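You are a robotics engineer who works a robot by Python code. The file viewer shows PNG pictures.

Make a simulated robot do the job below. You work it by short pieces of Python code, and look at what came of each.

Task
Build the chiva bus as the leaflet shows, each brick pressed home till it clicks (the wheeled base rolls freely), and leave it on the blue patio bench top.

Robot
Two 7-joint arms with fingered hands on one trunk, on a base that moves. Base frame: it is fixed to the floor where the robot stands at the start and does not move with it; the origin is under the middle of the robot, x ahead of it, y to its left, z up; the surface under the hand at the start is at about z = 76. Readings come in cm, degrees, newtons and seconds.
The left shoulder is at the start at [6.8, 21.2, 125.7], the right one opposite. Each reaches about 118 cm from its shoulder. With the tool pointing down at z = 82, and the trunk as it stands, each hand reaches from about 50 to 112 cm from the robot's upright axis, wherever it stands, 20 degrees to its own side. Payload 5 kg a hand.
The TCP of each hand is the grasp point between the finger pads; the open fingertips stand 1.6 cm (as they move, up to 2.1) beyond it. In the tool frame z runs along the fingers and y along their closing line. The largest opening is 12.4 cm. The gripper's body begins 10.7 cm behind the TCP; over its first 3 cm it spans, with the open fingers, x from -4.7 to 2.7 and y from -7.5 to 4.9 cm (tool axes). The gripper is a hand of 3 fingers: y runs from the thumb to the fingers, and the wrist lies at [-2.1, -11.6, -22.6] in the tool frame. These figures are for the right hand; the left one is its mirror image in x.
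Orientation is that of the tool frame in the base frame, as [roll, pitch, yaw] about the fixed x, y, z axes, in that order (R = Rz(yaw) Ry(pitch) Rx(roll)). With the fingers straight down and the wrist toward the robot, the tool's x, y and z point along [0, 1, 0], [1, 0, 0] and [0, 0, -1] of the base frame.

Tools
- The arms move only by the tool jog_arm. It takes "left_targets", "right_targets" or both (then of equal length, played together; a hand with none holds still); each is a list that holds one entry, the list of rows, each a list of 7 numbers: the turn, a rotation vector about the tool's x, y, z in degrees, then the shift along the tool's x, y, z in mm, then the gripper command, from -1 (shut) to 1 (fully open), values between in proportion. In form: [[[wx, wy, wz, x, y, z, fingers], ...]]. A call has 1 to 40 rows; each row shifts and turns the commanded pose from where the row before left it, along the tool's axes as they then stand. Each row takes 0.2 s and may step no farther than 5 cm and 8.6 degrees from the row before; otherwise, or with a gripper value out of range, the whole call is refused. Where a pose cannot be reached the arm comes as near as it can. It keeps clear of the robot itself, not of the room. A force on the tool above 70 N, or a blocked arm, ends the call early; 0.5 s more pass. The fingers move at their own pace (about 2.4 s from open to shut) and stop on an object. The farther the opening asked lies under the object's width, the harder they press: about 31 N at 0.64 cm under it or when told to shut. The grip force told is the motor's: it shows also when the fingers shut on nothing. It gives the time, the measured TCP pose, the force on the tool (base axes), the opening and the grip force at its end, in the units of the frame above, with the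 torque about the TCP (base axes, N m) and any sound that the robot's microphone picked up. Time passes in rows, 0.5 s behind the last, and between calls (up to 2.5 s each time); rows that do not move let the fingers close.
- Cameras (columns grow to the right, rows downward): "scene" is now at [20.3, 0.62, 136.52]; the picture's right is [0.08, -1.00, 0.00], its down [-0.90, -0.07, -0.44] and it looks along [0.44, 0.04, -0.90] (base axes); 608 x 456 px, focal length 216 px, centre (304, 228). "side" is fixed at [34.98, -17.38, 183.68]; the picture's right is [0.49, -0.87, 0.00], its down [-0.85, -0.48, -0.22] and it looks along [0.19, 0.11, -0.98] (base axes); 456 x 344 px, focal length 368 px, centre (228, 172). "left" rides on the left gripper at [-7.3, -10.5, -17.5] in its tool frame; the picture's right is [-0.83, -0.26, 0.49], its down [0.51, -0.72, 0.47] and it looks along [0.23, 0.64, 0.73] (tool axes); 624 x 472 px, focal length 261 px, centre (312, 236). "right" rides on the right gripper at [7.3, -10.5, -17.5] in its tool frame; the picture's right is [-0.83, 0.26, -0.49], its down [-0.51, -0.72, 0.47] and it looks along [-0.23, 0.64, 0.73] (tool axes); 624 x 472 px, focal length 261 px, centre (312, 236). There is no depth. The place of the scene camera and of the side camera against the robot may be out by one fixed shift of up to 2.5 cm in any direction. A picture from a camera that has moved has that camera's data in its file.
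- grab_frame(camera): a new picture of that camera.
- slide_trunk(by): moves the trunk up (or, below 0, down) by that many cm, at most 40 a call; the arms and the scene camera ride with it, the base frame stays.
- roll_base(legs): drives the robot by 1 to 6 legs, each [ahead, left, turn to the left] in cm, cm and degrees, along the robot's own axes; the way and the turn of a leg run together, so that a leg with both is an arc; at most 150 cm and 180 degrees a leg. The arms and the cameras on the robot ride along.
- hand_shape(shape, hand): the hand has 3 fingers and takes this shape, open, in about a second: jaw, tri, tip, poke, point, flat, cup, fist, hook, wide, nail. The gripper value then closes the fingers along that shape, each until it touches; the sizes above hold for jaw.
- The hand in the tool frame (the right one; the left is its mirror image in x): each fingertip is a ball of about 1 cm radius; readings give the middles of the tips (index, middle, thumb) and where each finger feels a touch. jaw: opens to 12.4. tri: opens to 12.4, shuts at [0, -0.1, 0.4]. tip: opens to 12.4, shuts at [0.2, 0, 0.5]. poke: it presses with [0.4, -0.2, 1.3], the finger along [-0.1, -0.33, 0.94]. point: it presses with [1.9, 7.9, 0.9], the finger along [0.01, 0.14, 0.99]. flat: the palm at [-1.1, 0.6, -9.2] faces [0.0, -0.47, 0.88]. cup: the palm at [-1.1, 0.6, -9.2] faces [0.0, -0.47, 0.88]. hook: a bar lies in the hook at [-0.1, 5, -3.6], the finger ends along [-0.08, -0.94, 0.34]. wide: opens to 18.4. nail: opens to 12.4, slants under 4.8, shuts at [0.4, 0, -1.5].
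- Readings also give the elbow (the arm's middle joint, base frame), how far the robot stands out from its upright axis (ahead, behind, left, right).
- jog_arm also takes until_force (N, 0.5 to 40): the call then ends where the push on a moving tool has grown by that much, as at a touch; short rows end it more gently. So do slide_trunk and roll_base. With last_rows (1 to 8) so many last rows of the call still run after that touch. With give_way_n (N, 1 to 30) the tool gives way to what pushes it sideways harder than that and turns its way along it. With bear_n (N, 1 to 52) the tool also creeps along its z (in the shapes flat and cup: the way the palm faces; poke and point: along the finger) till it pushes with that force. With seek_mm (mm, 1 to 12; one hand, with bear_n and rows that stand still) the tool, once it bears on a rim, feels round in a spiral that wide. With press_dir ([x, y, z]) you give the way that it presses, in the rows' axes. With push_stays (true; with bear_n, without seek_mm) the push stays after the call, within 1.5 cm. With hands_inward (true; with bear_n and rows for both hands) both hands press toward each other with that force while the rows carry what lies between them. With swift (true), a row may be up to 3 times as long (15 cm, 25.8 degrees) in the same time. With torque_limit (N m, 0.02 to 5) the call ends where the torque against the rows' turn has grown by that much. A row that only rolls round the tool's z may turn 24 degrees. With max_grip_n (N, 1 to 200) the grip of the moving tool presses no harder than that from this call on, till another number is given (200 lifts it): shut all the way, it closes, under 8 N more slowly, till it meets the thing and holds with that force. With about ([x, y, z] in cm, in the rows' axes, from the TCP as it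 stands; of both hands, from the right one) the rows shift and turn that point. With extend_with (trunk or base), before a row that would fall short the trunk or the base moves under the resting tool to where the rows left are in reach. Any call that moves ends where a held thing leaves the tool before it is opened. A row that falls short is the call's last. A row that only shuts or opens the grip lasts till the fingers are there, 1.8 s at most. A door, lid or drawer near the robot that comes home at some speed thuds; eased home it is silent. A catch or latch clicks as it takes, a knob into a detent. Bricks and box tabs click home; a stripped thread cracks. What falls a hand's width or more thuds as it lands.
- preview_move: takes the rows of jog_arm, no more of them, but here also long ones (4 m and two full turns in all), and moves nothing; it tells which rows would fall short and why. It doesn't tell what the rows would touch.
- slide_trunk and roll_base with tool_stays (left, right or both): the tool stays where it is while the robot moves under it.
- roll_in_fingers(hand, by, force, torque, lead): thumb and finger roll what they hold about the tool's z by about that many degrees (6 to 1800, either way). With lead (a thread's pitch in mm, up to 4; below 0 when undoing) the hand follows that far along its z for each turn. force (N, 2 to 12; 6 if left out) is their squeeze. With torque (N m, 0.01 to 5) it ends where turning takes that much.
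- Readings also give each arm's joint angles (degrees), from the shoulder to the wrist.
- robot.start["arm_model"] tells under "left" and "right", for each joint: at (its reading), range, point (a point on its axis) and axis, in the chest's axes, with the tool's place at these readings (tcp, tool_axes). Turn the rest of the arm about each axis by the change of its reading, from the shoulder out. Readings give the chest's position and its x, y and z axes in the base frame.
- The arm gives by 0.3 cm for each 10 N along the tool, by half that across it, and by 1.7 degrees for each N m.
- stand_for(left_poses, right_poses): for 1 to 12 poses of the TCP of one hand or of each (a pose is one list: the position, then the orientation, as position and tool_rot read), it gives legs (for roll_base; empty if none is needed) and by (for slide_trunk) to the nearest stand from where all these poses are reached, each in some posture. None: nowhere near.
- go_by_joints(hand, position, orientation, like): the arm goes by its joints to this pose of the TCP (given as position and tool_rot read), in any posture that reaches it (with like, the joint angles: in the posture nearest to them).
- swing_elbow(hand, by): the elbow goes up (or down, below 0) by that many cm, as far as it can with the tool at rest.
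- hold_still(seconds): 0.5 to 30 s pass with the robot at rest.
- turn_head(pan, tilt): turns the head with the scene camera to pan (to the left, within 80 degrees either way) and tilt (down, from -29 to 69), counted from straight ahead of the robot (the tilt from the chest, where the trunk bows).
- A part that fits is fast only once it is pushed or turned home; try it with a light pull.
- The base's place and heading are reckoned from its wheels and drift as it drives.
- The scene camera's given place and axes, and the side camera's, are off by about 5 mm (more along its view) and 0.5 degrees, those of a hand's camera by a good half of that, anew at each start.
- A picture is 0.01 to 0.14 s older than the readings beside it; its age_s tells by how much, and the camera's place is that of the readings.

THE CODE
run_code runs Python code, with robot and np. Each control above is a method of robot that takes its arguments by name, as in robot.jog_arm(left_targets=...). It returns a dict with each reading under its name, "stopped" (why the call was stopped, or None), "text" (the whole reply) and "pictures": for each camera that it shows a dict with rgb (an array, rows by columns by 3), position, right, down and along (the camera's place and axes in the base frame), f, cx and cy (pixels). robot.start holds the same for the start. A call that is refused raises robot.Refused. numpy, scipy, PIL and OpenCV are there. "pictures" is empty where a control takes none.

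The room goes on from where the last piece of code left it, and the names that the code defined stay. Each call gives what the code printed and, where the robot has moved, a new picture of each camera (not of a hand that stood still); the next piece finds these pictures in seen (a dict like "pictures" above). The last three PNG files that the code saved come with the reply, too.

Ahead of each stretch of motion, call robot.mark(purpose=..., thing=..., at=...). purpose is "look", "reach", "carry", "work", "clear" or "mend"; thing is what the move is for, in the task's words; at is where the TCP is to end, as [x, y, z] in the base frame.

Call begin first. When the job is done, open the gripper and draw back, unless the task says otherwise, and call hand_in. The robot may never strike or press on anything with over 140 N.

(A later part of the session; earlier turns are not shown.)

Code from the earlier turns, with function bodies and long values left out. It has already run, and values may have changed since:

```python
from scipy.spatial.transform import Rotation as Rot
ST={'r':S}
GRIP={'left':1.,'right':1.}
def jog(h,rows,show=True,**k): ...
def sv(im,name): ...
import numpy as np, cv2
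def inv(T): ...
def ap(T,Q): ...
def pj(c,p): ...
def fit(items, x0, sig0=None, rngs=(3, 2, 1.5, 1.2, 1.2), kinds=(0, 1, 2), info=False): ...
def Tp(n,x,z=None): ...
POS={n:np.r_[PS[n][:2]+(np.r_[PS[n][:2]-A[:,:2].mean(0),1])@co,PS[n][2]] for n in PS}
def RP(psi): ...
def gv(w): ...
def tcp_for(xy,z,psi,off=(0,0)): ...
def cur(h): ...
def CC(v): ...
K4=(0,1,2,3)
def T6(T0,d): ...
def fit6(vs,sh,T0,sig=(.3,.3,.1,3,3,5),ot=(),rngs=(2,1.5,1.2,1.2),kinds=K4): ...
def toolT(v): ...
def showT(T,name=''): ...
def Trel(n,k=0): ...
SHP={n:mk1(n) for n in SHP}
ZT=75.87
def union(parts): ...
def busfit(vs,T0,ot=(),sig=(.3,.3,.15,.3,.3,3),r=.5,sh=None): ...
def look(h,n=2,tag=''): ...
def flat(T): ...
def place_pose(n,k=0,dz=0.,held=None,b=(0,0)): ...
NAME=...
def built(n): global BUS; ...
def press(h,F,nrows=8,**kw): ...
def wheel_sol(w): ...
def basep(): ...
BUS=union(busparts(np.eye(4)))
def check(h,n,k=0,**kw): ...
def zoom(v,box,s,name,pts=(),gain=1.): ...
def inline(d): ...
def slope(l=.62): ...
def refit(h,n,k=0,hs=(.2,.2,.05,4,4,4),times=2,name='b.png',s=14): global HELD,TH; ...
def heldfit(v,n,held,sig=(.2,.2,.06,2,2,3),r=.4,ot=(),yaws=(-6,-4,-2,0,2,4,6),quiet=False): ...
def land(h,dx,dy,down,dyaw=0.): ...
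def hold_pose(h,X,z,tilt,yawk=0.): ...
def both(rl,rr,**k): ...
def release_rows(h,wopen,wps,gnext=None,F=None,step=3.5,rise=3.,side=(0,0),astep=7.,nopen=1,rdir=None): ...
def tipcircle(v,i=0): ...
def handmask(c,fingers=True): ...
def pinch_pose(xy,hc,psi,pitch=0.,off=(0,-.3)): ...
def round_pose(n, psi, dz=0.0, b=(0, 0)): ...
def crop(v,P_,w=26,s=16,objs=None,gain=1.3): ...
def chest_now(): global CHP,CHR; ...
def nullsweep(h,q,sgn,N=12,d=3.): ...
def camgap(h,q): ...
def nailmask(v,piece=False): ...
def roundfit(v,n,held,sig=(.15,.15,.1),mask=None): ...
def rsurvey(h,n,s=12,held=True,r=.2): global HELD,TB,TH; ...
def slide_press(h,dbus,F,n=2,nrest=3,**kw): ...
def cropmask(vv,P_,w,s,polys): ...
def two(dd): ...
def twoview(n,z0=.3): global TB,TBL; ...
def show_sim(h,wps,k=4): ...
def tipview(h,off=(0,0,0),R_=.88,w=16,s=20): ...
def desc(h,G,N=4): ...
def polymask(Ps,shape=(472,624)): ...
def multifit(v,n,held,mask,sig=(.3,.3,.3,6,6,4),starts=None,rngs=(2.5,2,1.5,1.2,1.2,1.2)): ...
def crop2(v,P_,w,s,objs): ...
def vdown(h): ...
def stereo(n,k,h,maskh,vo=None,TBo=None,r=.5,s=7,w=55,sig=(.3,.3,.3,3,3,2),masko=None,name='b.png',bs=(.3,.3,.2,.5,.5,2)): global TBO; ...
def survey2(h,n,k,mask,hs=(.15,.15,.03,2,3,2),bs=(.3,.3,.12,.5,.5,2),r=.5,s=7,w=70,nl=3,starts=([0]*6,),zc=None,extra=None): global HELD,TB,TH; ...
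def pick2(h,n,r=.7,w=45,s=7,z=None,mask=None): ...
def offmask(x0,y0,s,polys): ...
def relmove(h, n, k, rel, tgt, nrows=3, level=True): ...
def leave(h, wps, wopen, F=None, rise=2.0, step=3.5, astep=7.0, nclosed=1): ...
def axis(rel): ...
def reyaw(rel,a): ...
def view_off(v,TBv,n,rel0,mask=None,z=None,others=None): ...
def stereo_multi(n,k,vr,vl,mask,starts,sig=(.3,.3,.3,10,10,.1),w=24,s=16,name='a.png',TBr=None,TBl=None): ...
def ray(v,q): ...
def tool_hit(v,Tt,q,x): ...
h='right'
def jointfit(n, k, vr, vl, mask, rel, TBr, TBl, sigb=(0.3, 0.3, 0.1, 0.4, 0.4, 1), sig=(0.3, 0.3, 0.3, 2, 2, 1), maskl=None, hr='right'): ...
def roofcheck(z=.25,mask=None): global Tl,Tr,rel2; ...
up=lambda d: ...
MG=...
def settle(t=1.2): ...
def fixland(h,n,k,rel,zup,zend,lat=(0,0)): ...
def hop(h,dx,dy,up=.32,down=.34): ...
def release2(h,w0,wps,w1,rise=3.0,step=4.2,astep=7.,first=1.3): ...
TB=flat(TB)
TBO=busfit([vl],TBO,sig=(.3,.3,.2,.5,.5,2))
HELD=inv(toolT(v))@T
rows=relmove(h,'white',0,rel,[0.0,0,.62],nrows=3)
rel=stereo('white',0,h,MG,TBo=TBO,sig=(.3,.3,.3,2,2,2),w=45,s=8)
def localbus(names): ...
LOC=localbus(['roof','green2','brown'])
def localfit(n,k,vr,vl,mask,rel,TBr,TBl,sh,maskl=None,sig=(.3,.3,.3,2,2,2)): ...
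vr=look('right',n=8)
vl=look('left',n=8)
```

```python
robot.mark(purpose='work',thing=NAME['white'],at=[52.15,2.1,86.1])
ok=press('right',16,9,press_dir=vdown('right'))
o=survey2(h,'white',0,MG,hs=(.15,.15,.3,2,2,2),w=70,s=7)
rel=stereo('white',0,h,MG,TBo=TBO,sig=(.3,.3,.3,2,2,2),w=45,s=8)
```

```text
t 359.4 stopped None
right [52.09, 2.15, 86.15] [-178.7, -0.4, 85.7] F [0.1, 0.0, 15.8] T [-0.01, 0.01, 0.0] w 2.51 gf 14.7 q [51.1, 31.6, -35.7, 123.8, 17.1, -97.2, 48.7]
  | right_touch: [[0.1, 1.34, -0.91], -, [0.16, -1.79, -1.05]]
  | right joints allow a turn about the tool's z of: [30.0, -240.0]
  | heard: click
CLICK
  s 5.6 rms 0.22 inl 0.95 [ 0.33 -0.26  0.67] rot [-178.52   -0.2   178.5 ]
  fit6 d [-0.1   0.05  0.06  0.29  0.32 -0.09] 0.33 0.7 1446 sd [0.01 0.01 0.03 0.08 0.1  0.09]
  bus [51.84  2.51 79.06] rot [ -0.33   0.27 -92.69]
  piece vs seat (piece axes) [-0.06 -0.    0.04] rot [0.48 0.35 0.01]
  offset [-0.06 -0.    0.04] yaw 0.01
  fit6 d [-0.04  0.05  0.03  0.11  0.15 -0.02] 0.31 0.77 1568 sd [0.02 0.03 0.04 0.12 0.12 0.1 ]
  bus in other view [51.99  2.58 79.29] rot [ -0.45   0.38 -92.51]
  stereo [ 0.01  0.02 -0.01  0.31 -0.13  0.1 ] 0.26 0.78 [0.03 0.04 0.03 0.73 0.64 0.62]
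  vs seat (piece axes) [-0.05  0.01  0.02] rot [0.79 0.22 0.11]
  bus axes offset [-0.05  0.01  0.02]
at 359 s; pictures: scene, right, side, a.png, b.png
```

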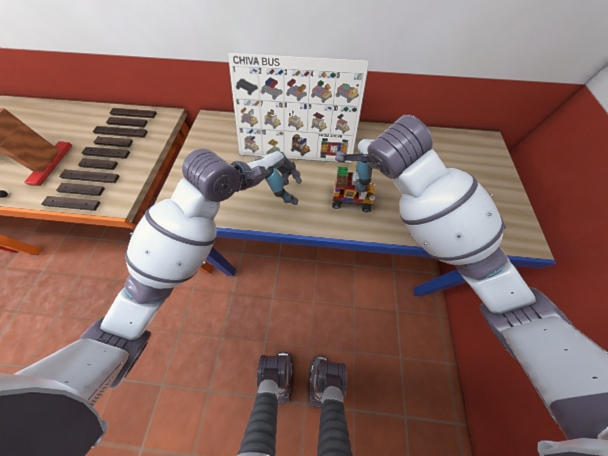

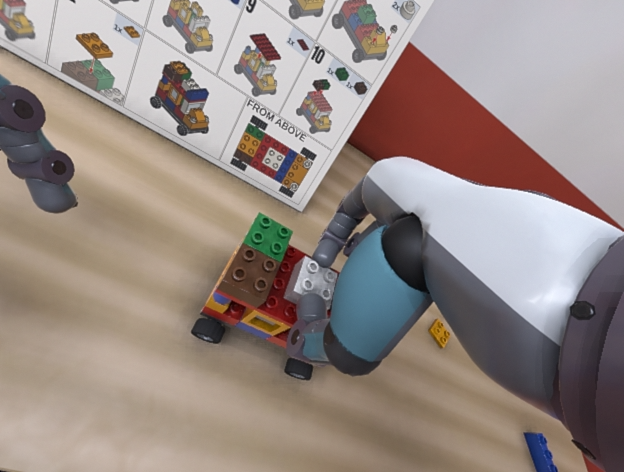

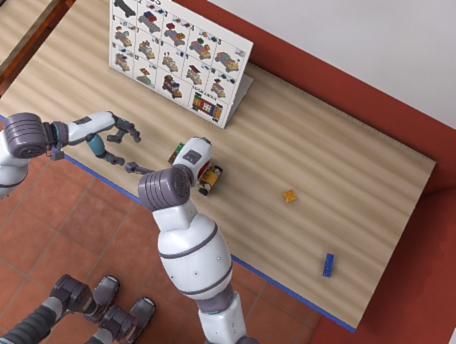

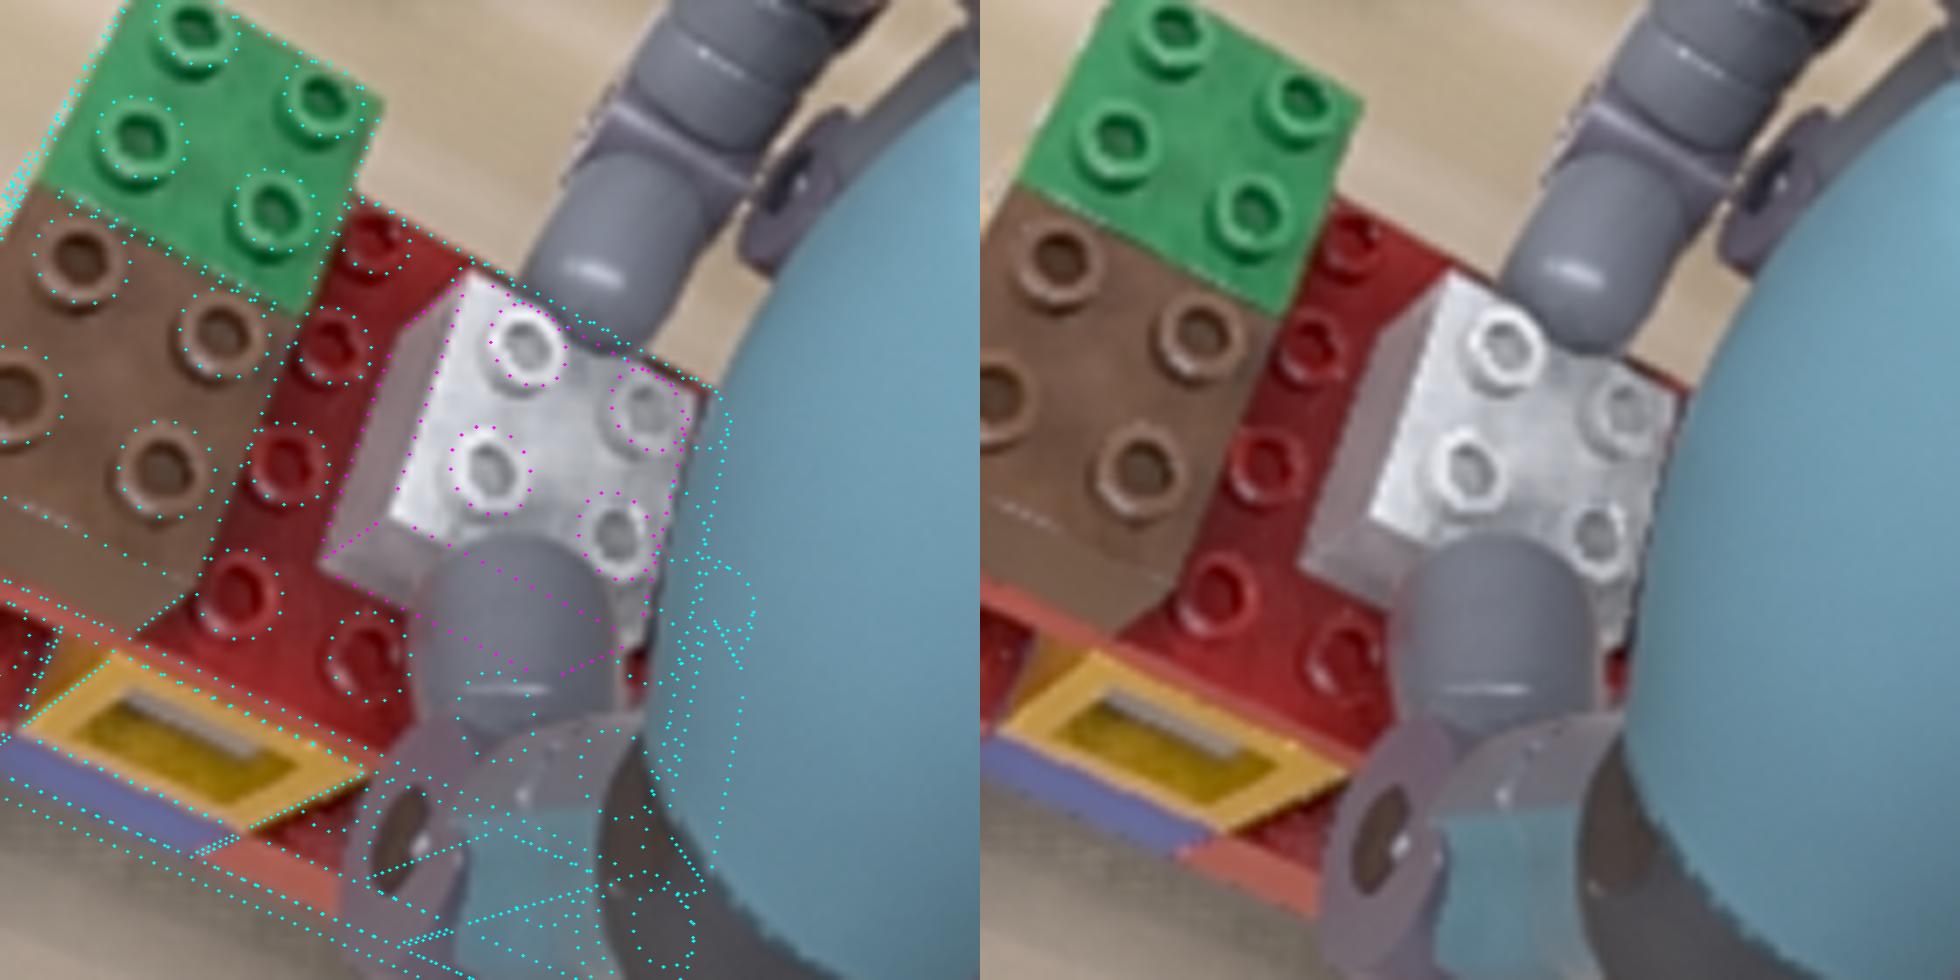

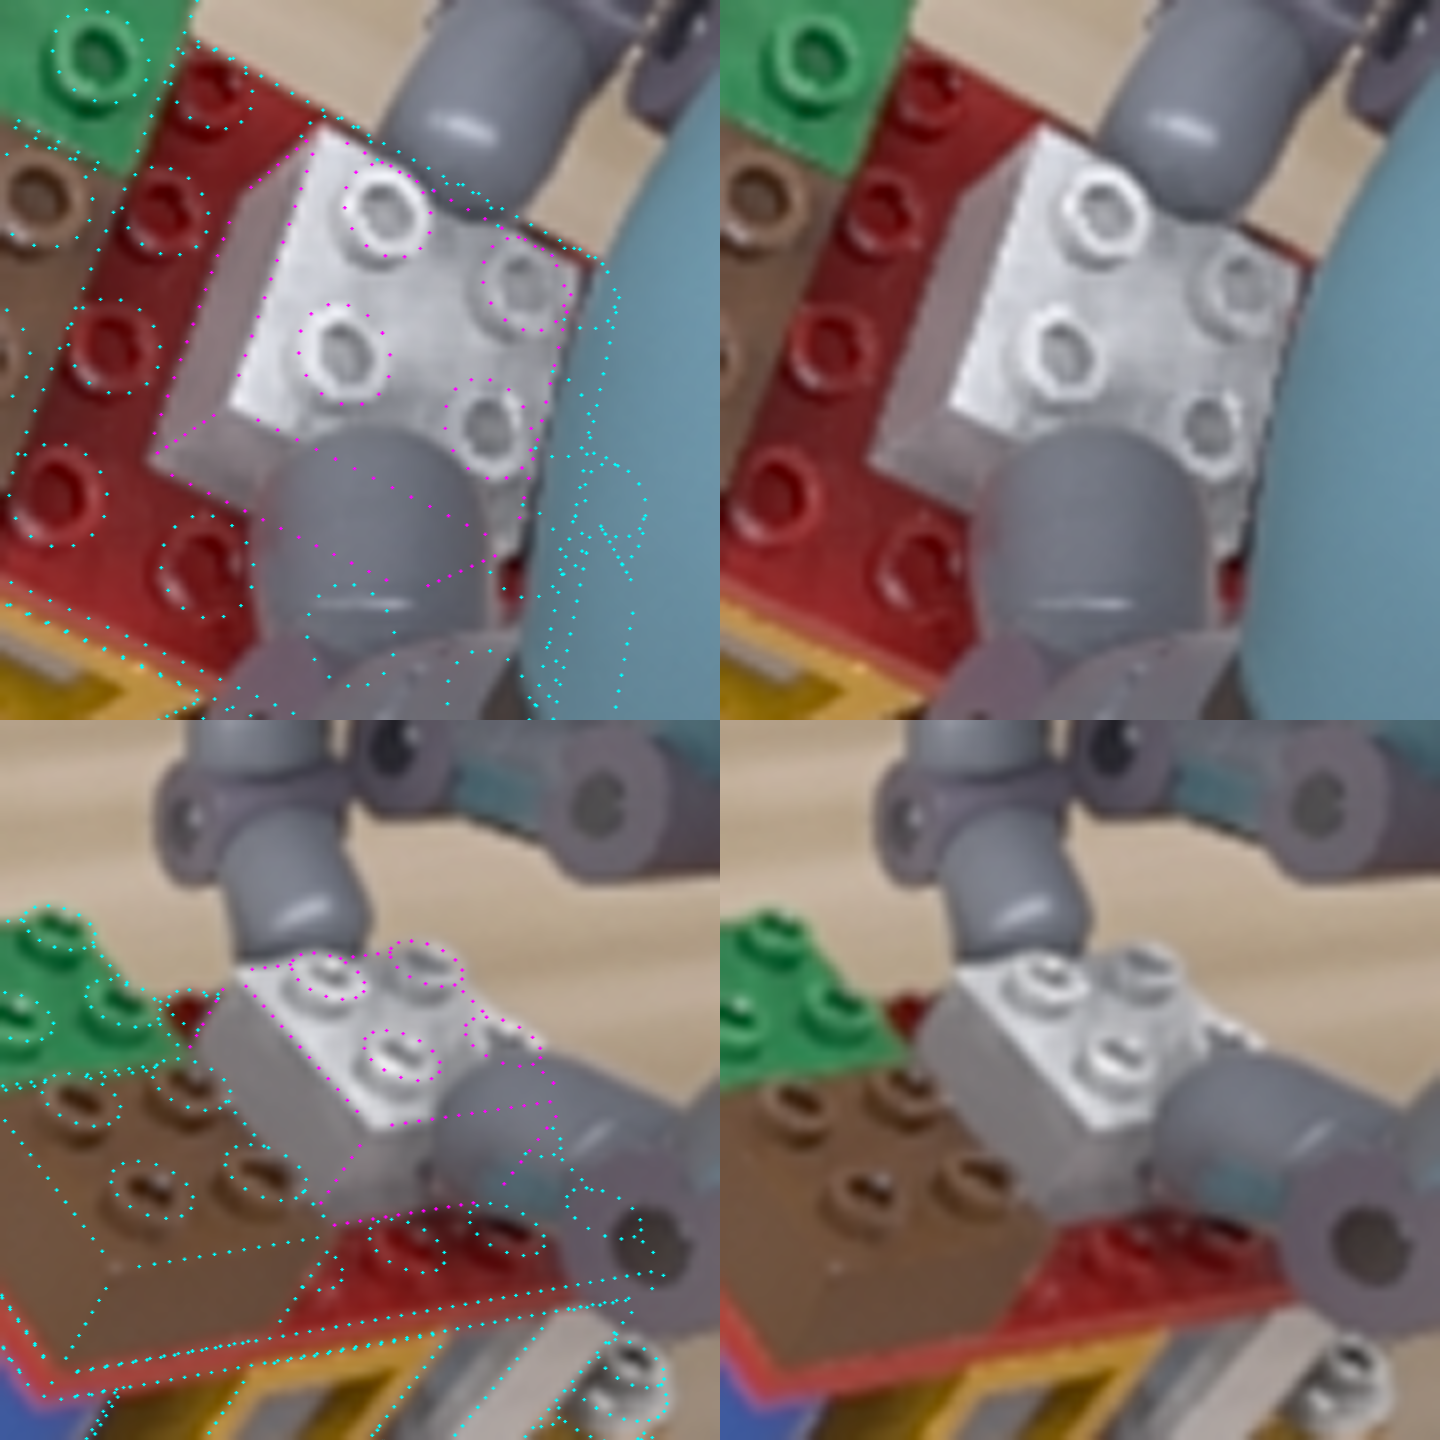

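```python
built('white');TB=flat(TB);TB[:3,3]=[51.93,2.42,79.06]
psi=POS['blue14'][2]+90
H=tcp_for(POS['blue14'][:2],80.9,psi,off=(0.0,-0.25));p,R=cur(h)
wps=[(np.array([50.5,-15,88.5]),RP(4)),(H[0]+[.3,3,1.6],H[1]),H]
rows=release2(h,4.4,wps,6.85,rise=3.4)
for i in range(2,7): rows[i][6]=gv(4.4)
print(np.round(rows,1))
robot.mark(purpose='reach',thing=NAME['blue14'],at=[float(a) for a in H[0]])
r=jog(h,rows);settle(1.0);print(ST['r']['right_fingertips'],ST['r']['right_gripper_width'])
im=pick2(h,'blue14',w=65,s=6);sv(im,'a.png')
vl=look('left',n=4);TBO=busfit([vl],TBO,sig=(.3,.3,.2,.5,.5,2));showT(TBO,'left bus')
sv(crop2(vl,ap(TBO,[-1,0,5]),w=85,s=5,objs=[(BUS,TBO)]),'b.png')
```

```text
[[  0.    0.    0.    0.   -0.1  -5.7  -1. ]
 [  0.    0.    0.    0.    0.    0.   -0.3]
 [  0.    0.    0.    0.1  -0.3 -13.   -0.3]
 [ -0.   -0.   -0.2  -3.3  -0.6 -20.8  -0.3]
 [ -0.3  -0.1  -1.9 -40.6  -0.9   2.3  -0.3]
 [ -0.3  -0.1  -1.9 -40.5  -2.3   2.3  -0.3]
 [ -0.3  -0.1  -1.9 -40.4  -3.7   2.4  -0.3]
 [ -0.3  -0.1  -1.9 -40.3  -5.1   2.5   0.1]
 [ -0.1  -0.   -1.7 -39.2  -6.8   8.2   0.1]
 [  0.    0.   -1.6 -38.8  -7.9   9.3   0.1]
 [  0.    0.   -1.6 -38.6  -9.    9.3   0.1]
 [  0.    0.   -1.6 -38.3 -10.1   9.3   0.1]
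 [  0.    0.   -1.6 -38.  -11.2   9.3   0.1]
 [  0.    0.   -1.6 -37.7 -12.2   9.3   0.1]
 [  0.    0.   -1.  -36.  -12.7  13.1   0.1]
 [  0.    0.    0.  -15.2  -5.5   8.6   0.1]]
t 364.1 stopped None
right [47.41, -43.47, 80.54] [-179.7, -0.2, 104.2] F [-0.2, -0.4, -0.3] T [0.0, 0.0, 0.01] w 6.98 gf 0.1 q [6.5, 69.7, 8.4, 102.5, 73.1, -46.8, -7.2]
  | right joints allow a turn about the tool's z of: [110.0, -170.0]
settled [47.41, -43.46, 80.54] [-179.8, 0.0, 104.1] [47.23, 20.61, 86.04]
[[0.02, 4.37, 0.16], [-1.14, -0.53, -5.74], [-0.17, -4.46, 0.08]] 6.98
  blue14 [ 47.16 -43.44 -75.97] 0.24 0.9 217
  in tool [ 0.01 -0.18  4.64] rot [-179.74    0.02 -179.82]
  fit6 d [-0.02  0.04  0.05 -0.21 -0.11 -0.04] 0.3 0.78 1748 sd [0.01 0.03 0.03 0.1  0.1  0.1 ]
  left bus [51.95  2.68 79.34] rot [ -0.34   0.18 -92.55]
at 365 s; pictures: scene, right, side, a.png, b.png
```

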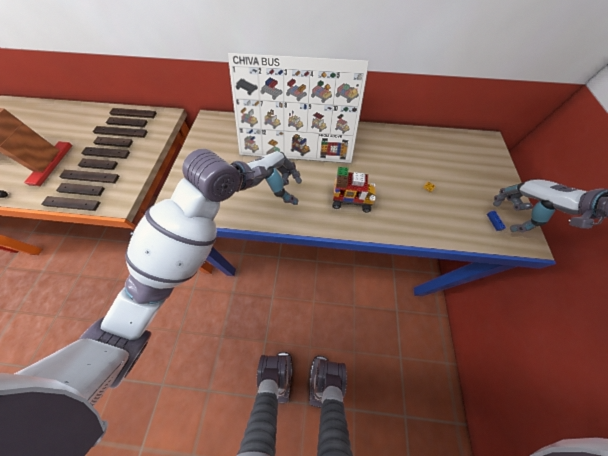

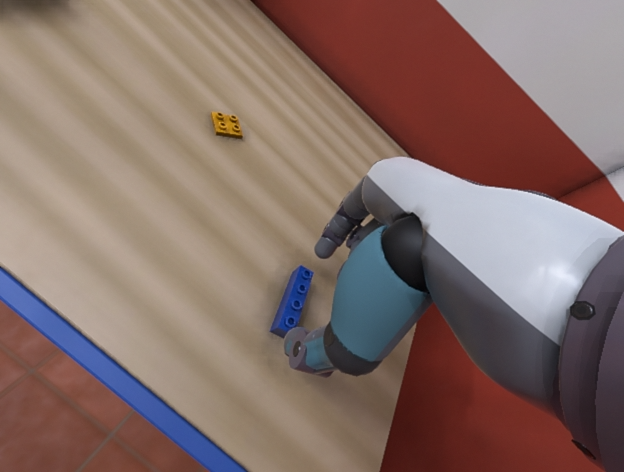

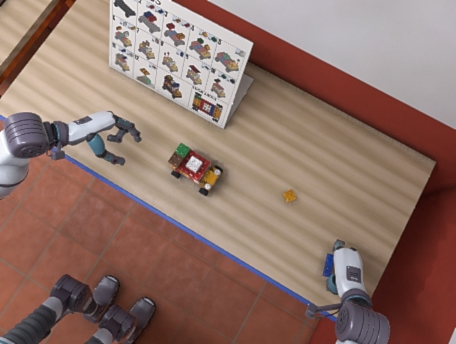

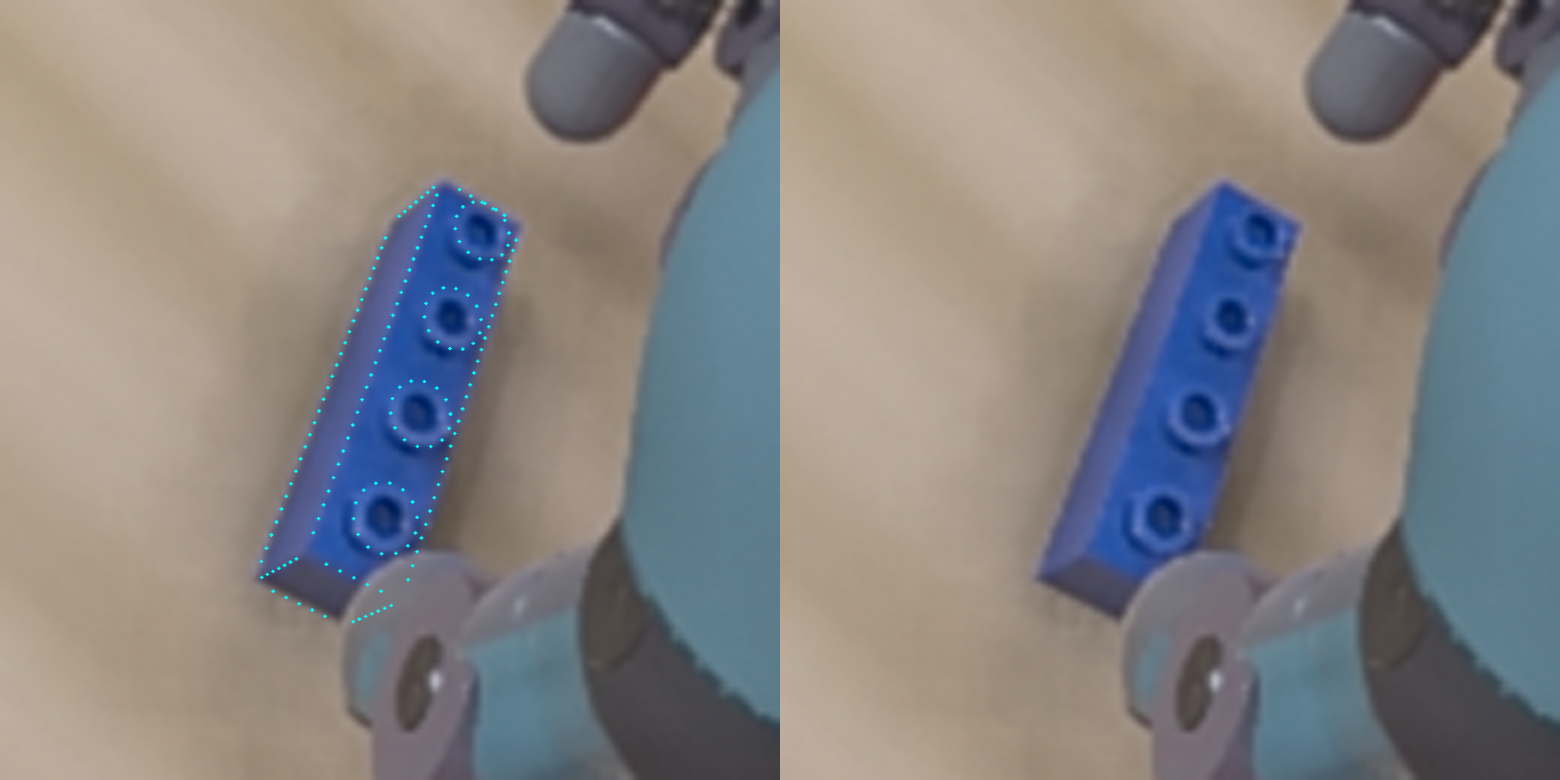

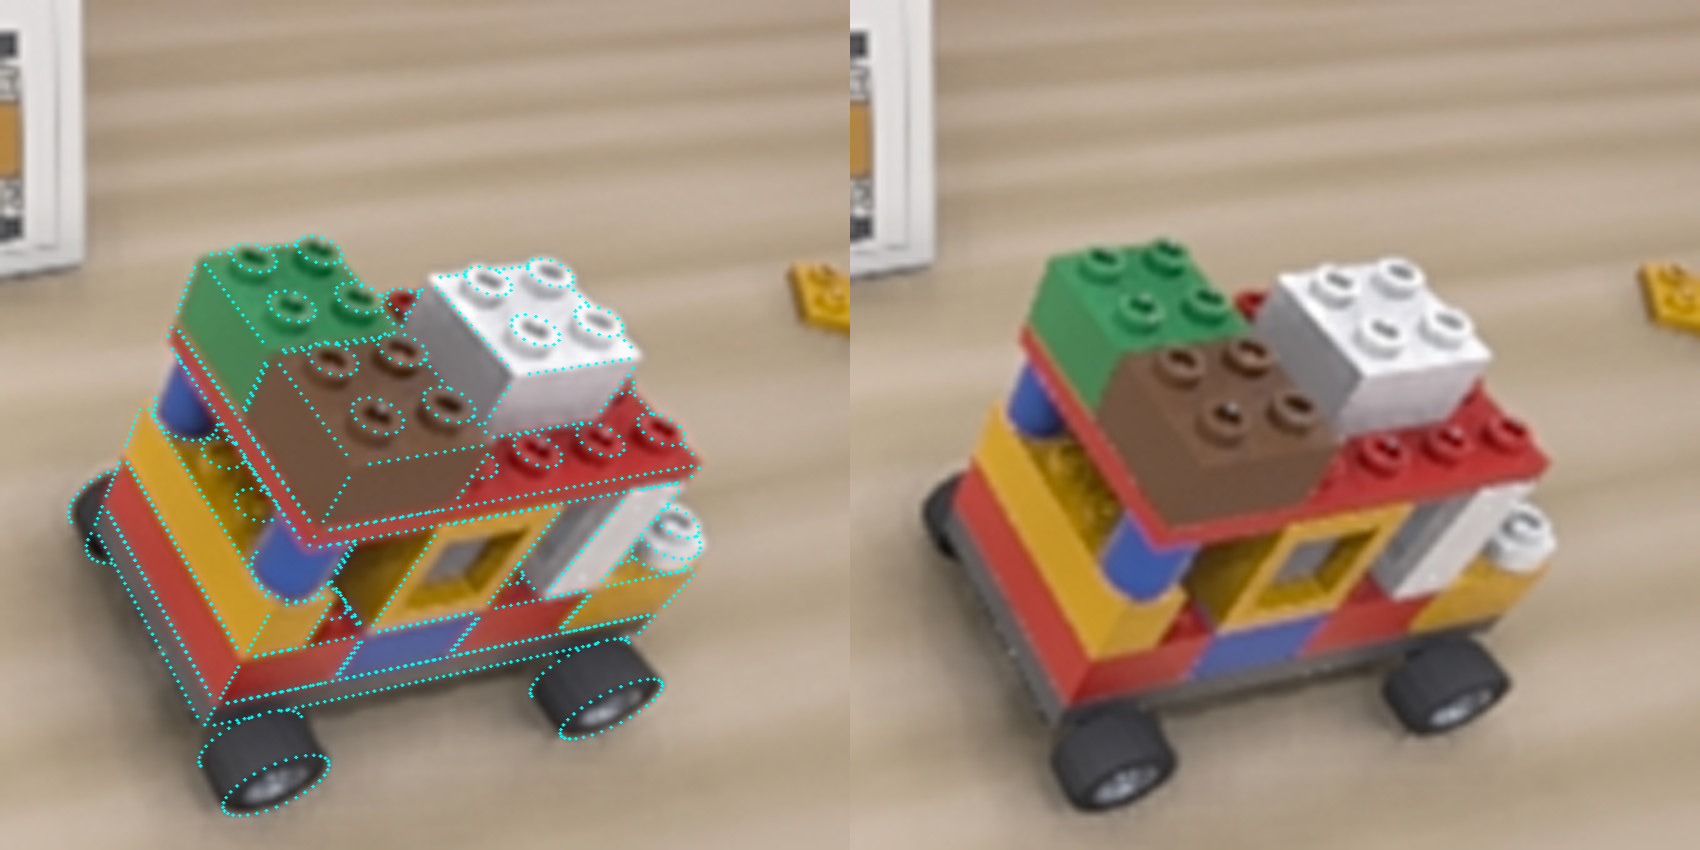

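```python
import inspect
h='right';n='blue14'
print(SHP[n].dim,cur(h),HELD if 'HELD' in globals() else None)
G=tcp_for(POS[n][:2],77.5,POS[n][2]+90,off=(-.05,-.22));print(G)
robot.mark(purpose='reach',thing='blue 1x4 brick',at=[float(a) for a in G[0]])
r=jog(h,desc(h,G,3),until_force=6)
v=look(h,n=3,tag='blue14 down')
T=Tp(n,POS[n],ZT);showT(inv(toolT(v))@T,'in tool')
sv(crop2(v,ap(T,[0,0,1]),90,4,[(SHP[n],T)]),'a.png')
```

```text
(1.6, 6.4, 1.9) (array([ 47.36, -43.4 ,  80.51]), array([[-0.25,  0.97, -0.  ],
       [ 0.97,  0.25, -0.  ],
       [ 0.  , -0.  , -1.  ]])) [[-1.    0.03 -0.    0.33]
 [ 0.03  1.   -0.03 -0.26]
 [ 0.   -0.03 -1.    0.67]
 [ 0.    0.    0.    1.  ]]
(array([ 47.37, -43.34,  77.5 ]), array([[-0.24,  0.97,  0.  ],
       [ 0.97,  0.24,  0.  ],
       [ 0.  ,  0.  , -1.  ]]))
t 366.6 stopped None
right [47.35, -43.31, 77.48] [180.0, 0.1, 104.1] F [-0.3, 0.2, -0.1] T [-0.01, 0.02, 0.05] w 6.98 gf 0.0 q [8.3, 67.7, 5.1, 100.7, 71.6, -44.8, -8.5]
  | right joints allow a turn about the tool's z of: [110.0, -170.0]
  in tool [-0.04 -0.26  1.59] rot [ 179.86   -0.07 -179.79]
at 367 s; pictures: scene, right, side, a.png
```

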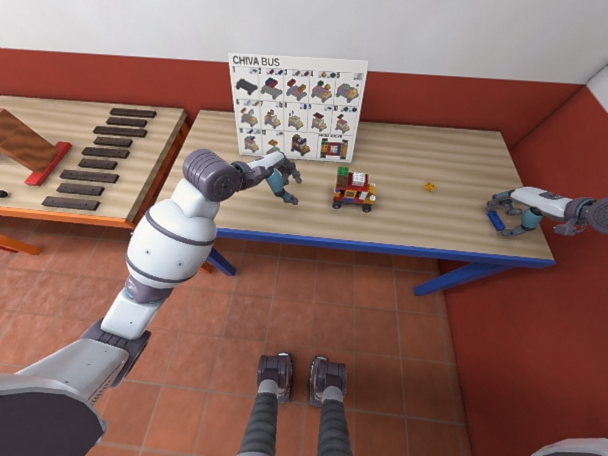

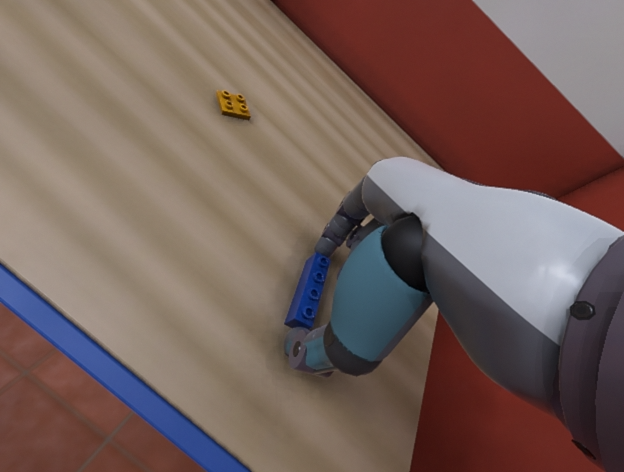

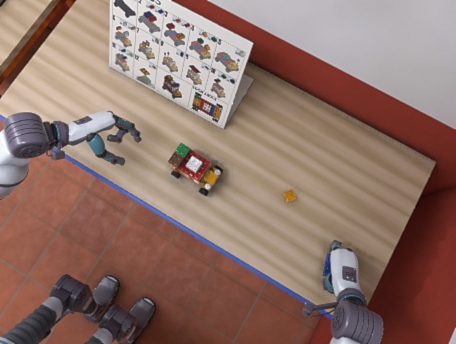

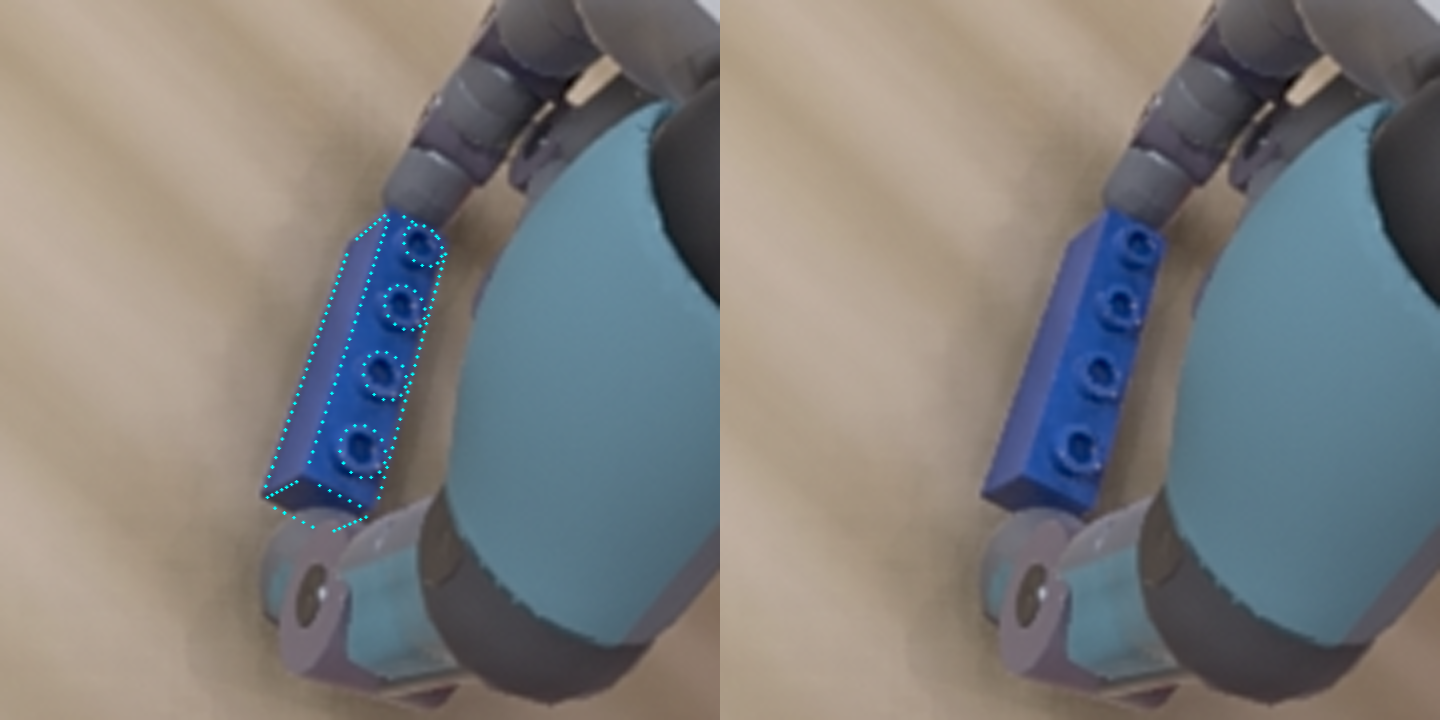

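```python
r=jog(h,[[0,0,0,0,0,0,gv(5.4)]]*2,max_grip_n=22)
print(r['text'])
v=look(h,n=3,tag='blue14 held')
HELD=inv(toolT(v))@Tp(n,POS[n],ZT)
im=v['rgb'].copy()
m=polymask([(372,150),(430,150),(624,220),(624,472),(440,472),(437,330),(375,378),(290,380),(279,345),(287,328),(308,328),(325,318),(331,290),(340,262),(328,255),(314,252),(320,230),(360,185)]) if False else None
sv(np.vstack([crop2(v,ap(toolT(v)@HELD,[0,0,1]),70,5,[(SHP[n],toolT(v)@HELD)])]),'a.png')
```

```text
t 367.9 stopped None
right [47.35, -43.33, 77.53] [180.0, 0.1, 104.2] F [-0.1, 0.4, -0.2] T [0.0, 0.0, 0.0] w 6.13 gf 22.2 q [8.2, 67.7, 5.2, 100.7, 71.6, -44.8, -8.5]
  | right_touch: [[0.14, 3.09, -0.51], -, [0.12, -3.19, -0.36]]
  | right joints allow a turn about the tool's z of: [110.0, -170.0]
time: 367.9
left_position: [47.23, 20.61, 86.04]
left_tool_rot: [-179.5, 35.1, 87.7]
left_force: [-0.4, -0.1, -0.2]
left_mean force: [-0.3, 0.04, -0.15]
left_torque: [-0.01, -0.01, -0.01]
left_gripper_width: 5.19
left_grip_force: 0.0
left_shape: tip
left_fingertips: [[-0.05, 3.63, 0.52], [1.28, -0.52, -5.65], [-0.04, -3.79, 0.38]]
left_joint angles: [31.4, 27.2, -17.3, 127.5, 37.2, -72.0, 44.7]
left_elbow: [2.82, 56.46, 83.25]
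right_position: [47.35, -43.33, 77.53]
right_tool_rot: [180.0, 0.1, 104.2]
right_force: [-0.1, 0.4, -0.2]
right_mean force: [0.09, -0.07, -0.12]
right_torque: [0.0, 0.0, 0.0]
right_gripper_width: 6.13
right_grip_force: 22.2
right_shape: nail
right_fingertips: [[0.12, 3.82, -0.41], [-1.19, -0.45, -6.48], [0.11, -4.03, -0.5]]
right_touch: [[0.14, 3.09, -0.51], -, [0.12, -3.19, -0.36]]
right_joint angles: [8.2, 67.7, 5.2, 100.7, 71.6, -44.8, -8.5]
right_elbow: [-6.66, -50.74, 107.76]
right joints allow a turn about the tool's z of: [110.0, -170.0]
trunk travel left (down, up): [-45.2, 11.2]
robot x, y, heading: [-11.83, 14.49, 0.2]
stands out: [66.7, 26.0, 50.6, 74.0]
chest position: [-6.94, 14.56, 126.84]
chest axes: [[0.903, 0.0009, -0.4296], [-0.001, 1.0, 0.0], [0.4296, 0.0004, 0.903]]
head pan, tilt: [4.7, 63.9]
at 368 s; pictures: scene, right, side, a.png
```

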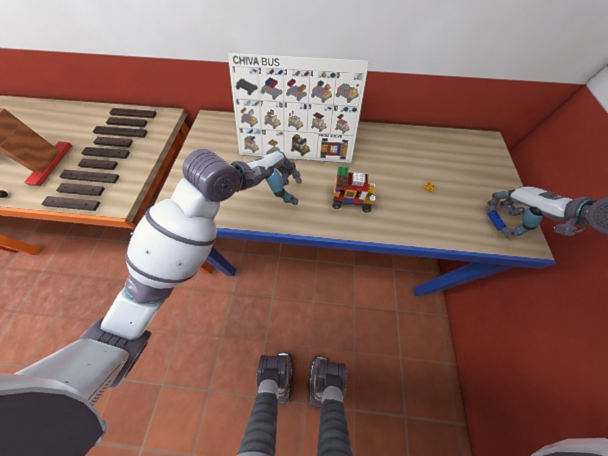

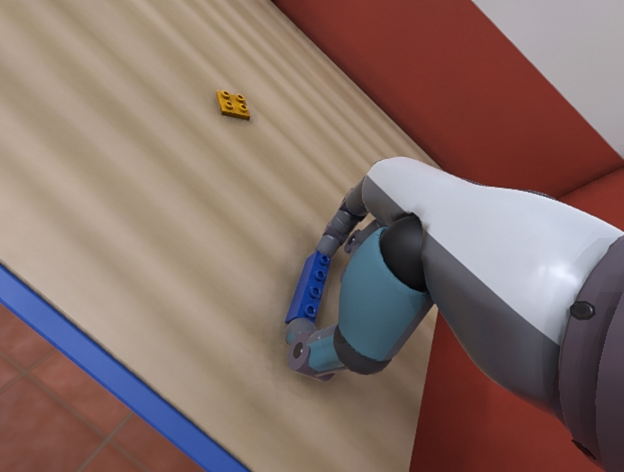

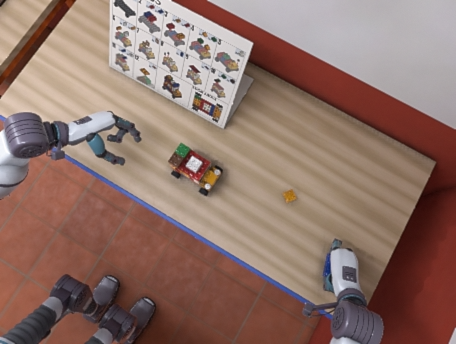

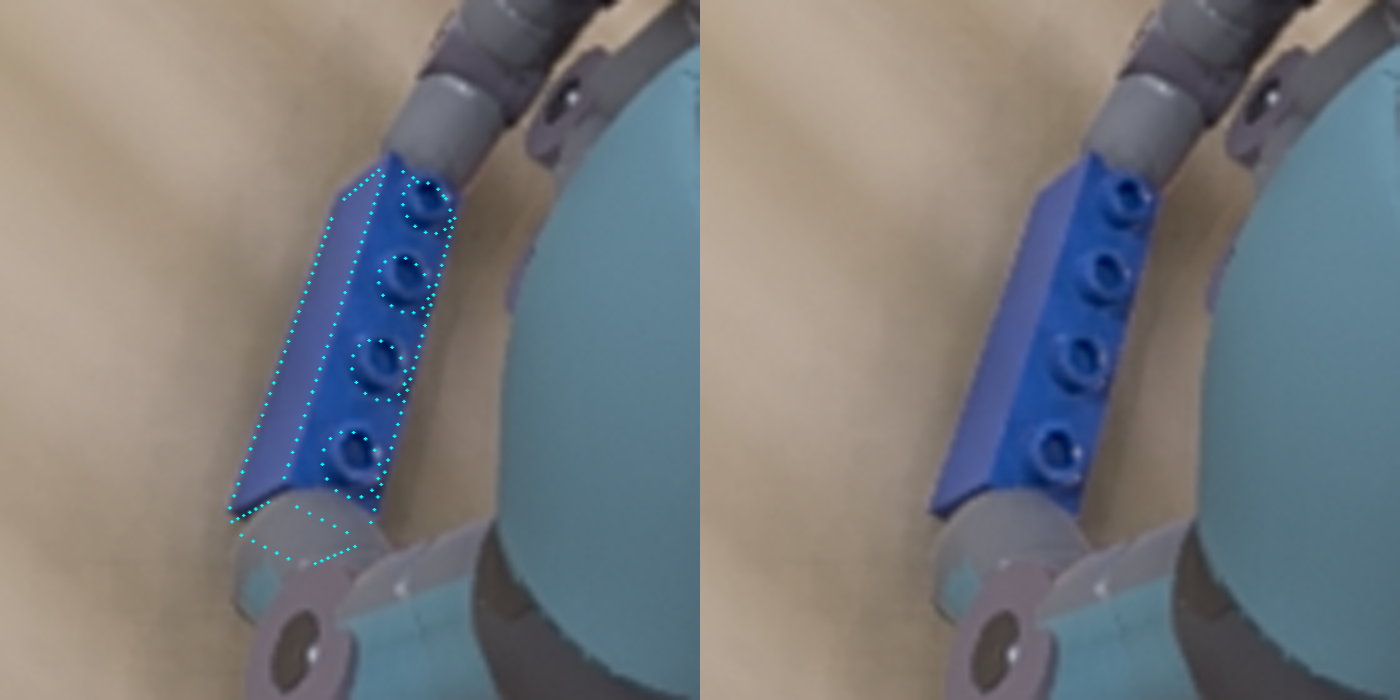

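```python
c0=pj(v,ap(toolT(v)@HELD,[0,0,1]));print(c0)
c0=np.array(c0).ravel()[:2]
o=np.round(c0).astype(int)-70
def cp(P): return [((x+.5)/5-.5+o[0],(y+.5)/5-.5+o[1]) for x,y in P]
M14=polymask([cp([(380,150),(400,148),(410,170),(455,182),(470,175),(700,175),(700,-100),(470,-100),(430,40),(400,90)]),
              cp([(228,545),(250,512),(280,490),(310,484),(350,492),(380,520),(395,535),(495,515),(495,380),(510,250),(560,170),(700,100),(700,800),(230,800),(228,600)])])
M14=np.maximum(M14,v['mask']*(np.arange(624)[None,:]>340)).astype(np.uint8)
TH=multifit(v,n,HELD,M14,sig=(.3,.3,.1,3,8,3),starts=([0]*6,[0,0,0,0,5,0],[0,0,0,0,-5,0],[0,.15,0,0,0,0]))
HELD=inv(toolT(v))@TH
im=v['rgb'].copy();im[M14>0]=(im[M14>0]*.6).astype(np.uint8)
v2=dict(v);v2['rgb']=im
sv(crop2(v2,ap(TH,[0,0,1]),60,6,[(SHP[n],TH)]),'a.png')
```

```text
[309.88 294.4 ]
  s 3.8 rms 0.25 inl 0.91 [ 0.02 -0.04  1.58] rot [179.64  -1.65 179.82]
  s 3.7 rms 0.29 inl 0.74 [ 0.03 -0.15  1.59] rot [-178.41   -2.44  178.94]
  s 3.7 rms 0.29 inl 0.75 [ 0.03 -0.14  1.59] rot [-178.4    -2.49  178.94]
at 368 s; pictures: a.png
```

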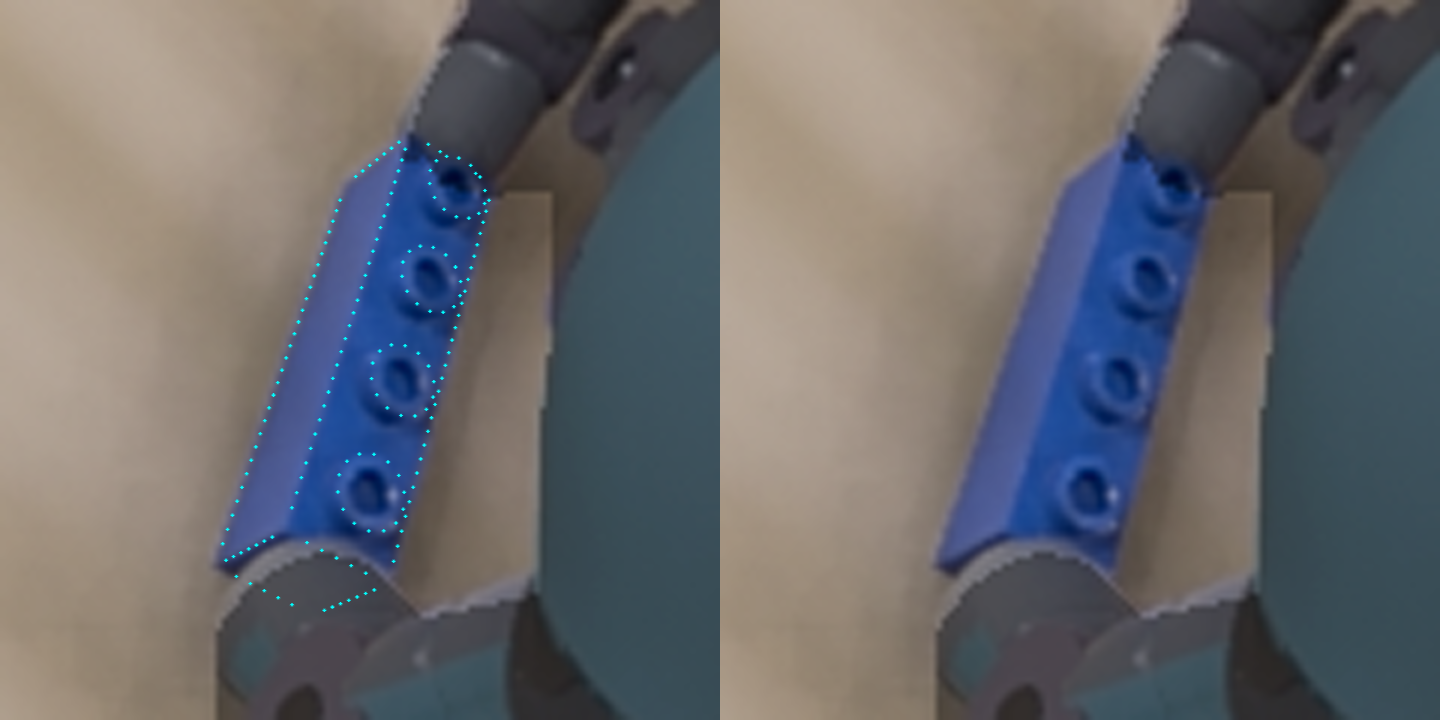

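```python
G=place_pose(n,0,1.2);print(G, Rot.from_matrix(G[1]).as_euler('xyz',degrees=True))
print(Rot.from_matrix(place_pose(n,180,1.2)[1]).as_euler('xyz',degrees=True))
robot.mark(purpose='carry',thing='blue 1x4 brick',at=[float(a) for a in place_pose(n,0,0)[0]])
r=jog(h,[[0,0,0,0,0,-d,GRIP[h]] for d in (2,4,8)])
v=look(h,n=3,tag='blue14 lifted')
TH=multifit(v,n,HELD,M14,sig=(.3,.3,.1,3,8,3),starts=([0]*6,[0,0,0,0,5,0],[0,0,0,0,-5,0],[0,.15,0,0,0,0]))
sv(crop2(v,ap(TH,[0,0,1]),60,6,[(SHP[n],TH)]),'a.png')
```

```text
(array([51.85,  0.05, 88.15]), array([[ 0.05,  1.  ,  0.  ],
       [ 1.  , -0.05, -0.03],
       [-0.03,  0.01, -1.  ]])) [179.64   1.65  87.12]
[179.64   1.65 -92.88]
t 368.9 stopped None
right [47.34, -43.4, 78.93] [179.9, 0.2, 104.2] F [-1.0, 0.1, -0.5] T [-0.01, 0.01, -0.01] w 6.09 gf 21.7 q [7.1, 68.7, 7.0, 101.6, 72.3, -45.5, -8.0]
  | right_touch: [[0.06, 3.05, -0.49], -, [0.13, -3.22, -0.54]]
  | right joints allow a turn about the tool's z of: [110.0, -170.0]
  s 4.2 rms 0.23 inl 0.92 [ 0.02 -0.04  1.56] rot [179.35  -1.71 179.74]
  s 4.2 rms 0.23 inl 0.92 [ 0.02 -0.04  1.56] rot [179.4   -1.71 179.73]
  s 4.2 rms 0.23 inl 0.92 [ 0.01 -0.04  1.56] rot [179.42  -1.69 179.72]
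at 369 s; pictures: scene, right, side, a.png
```

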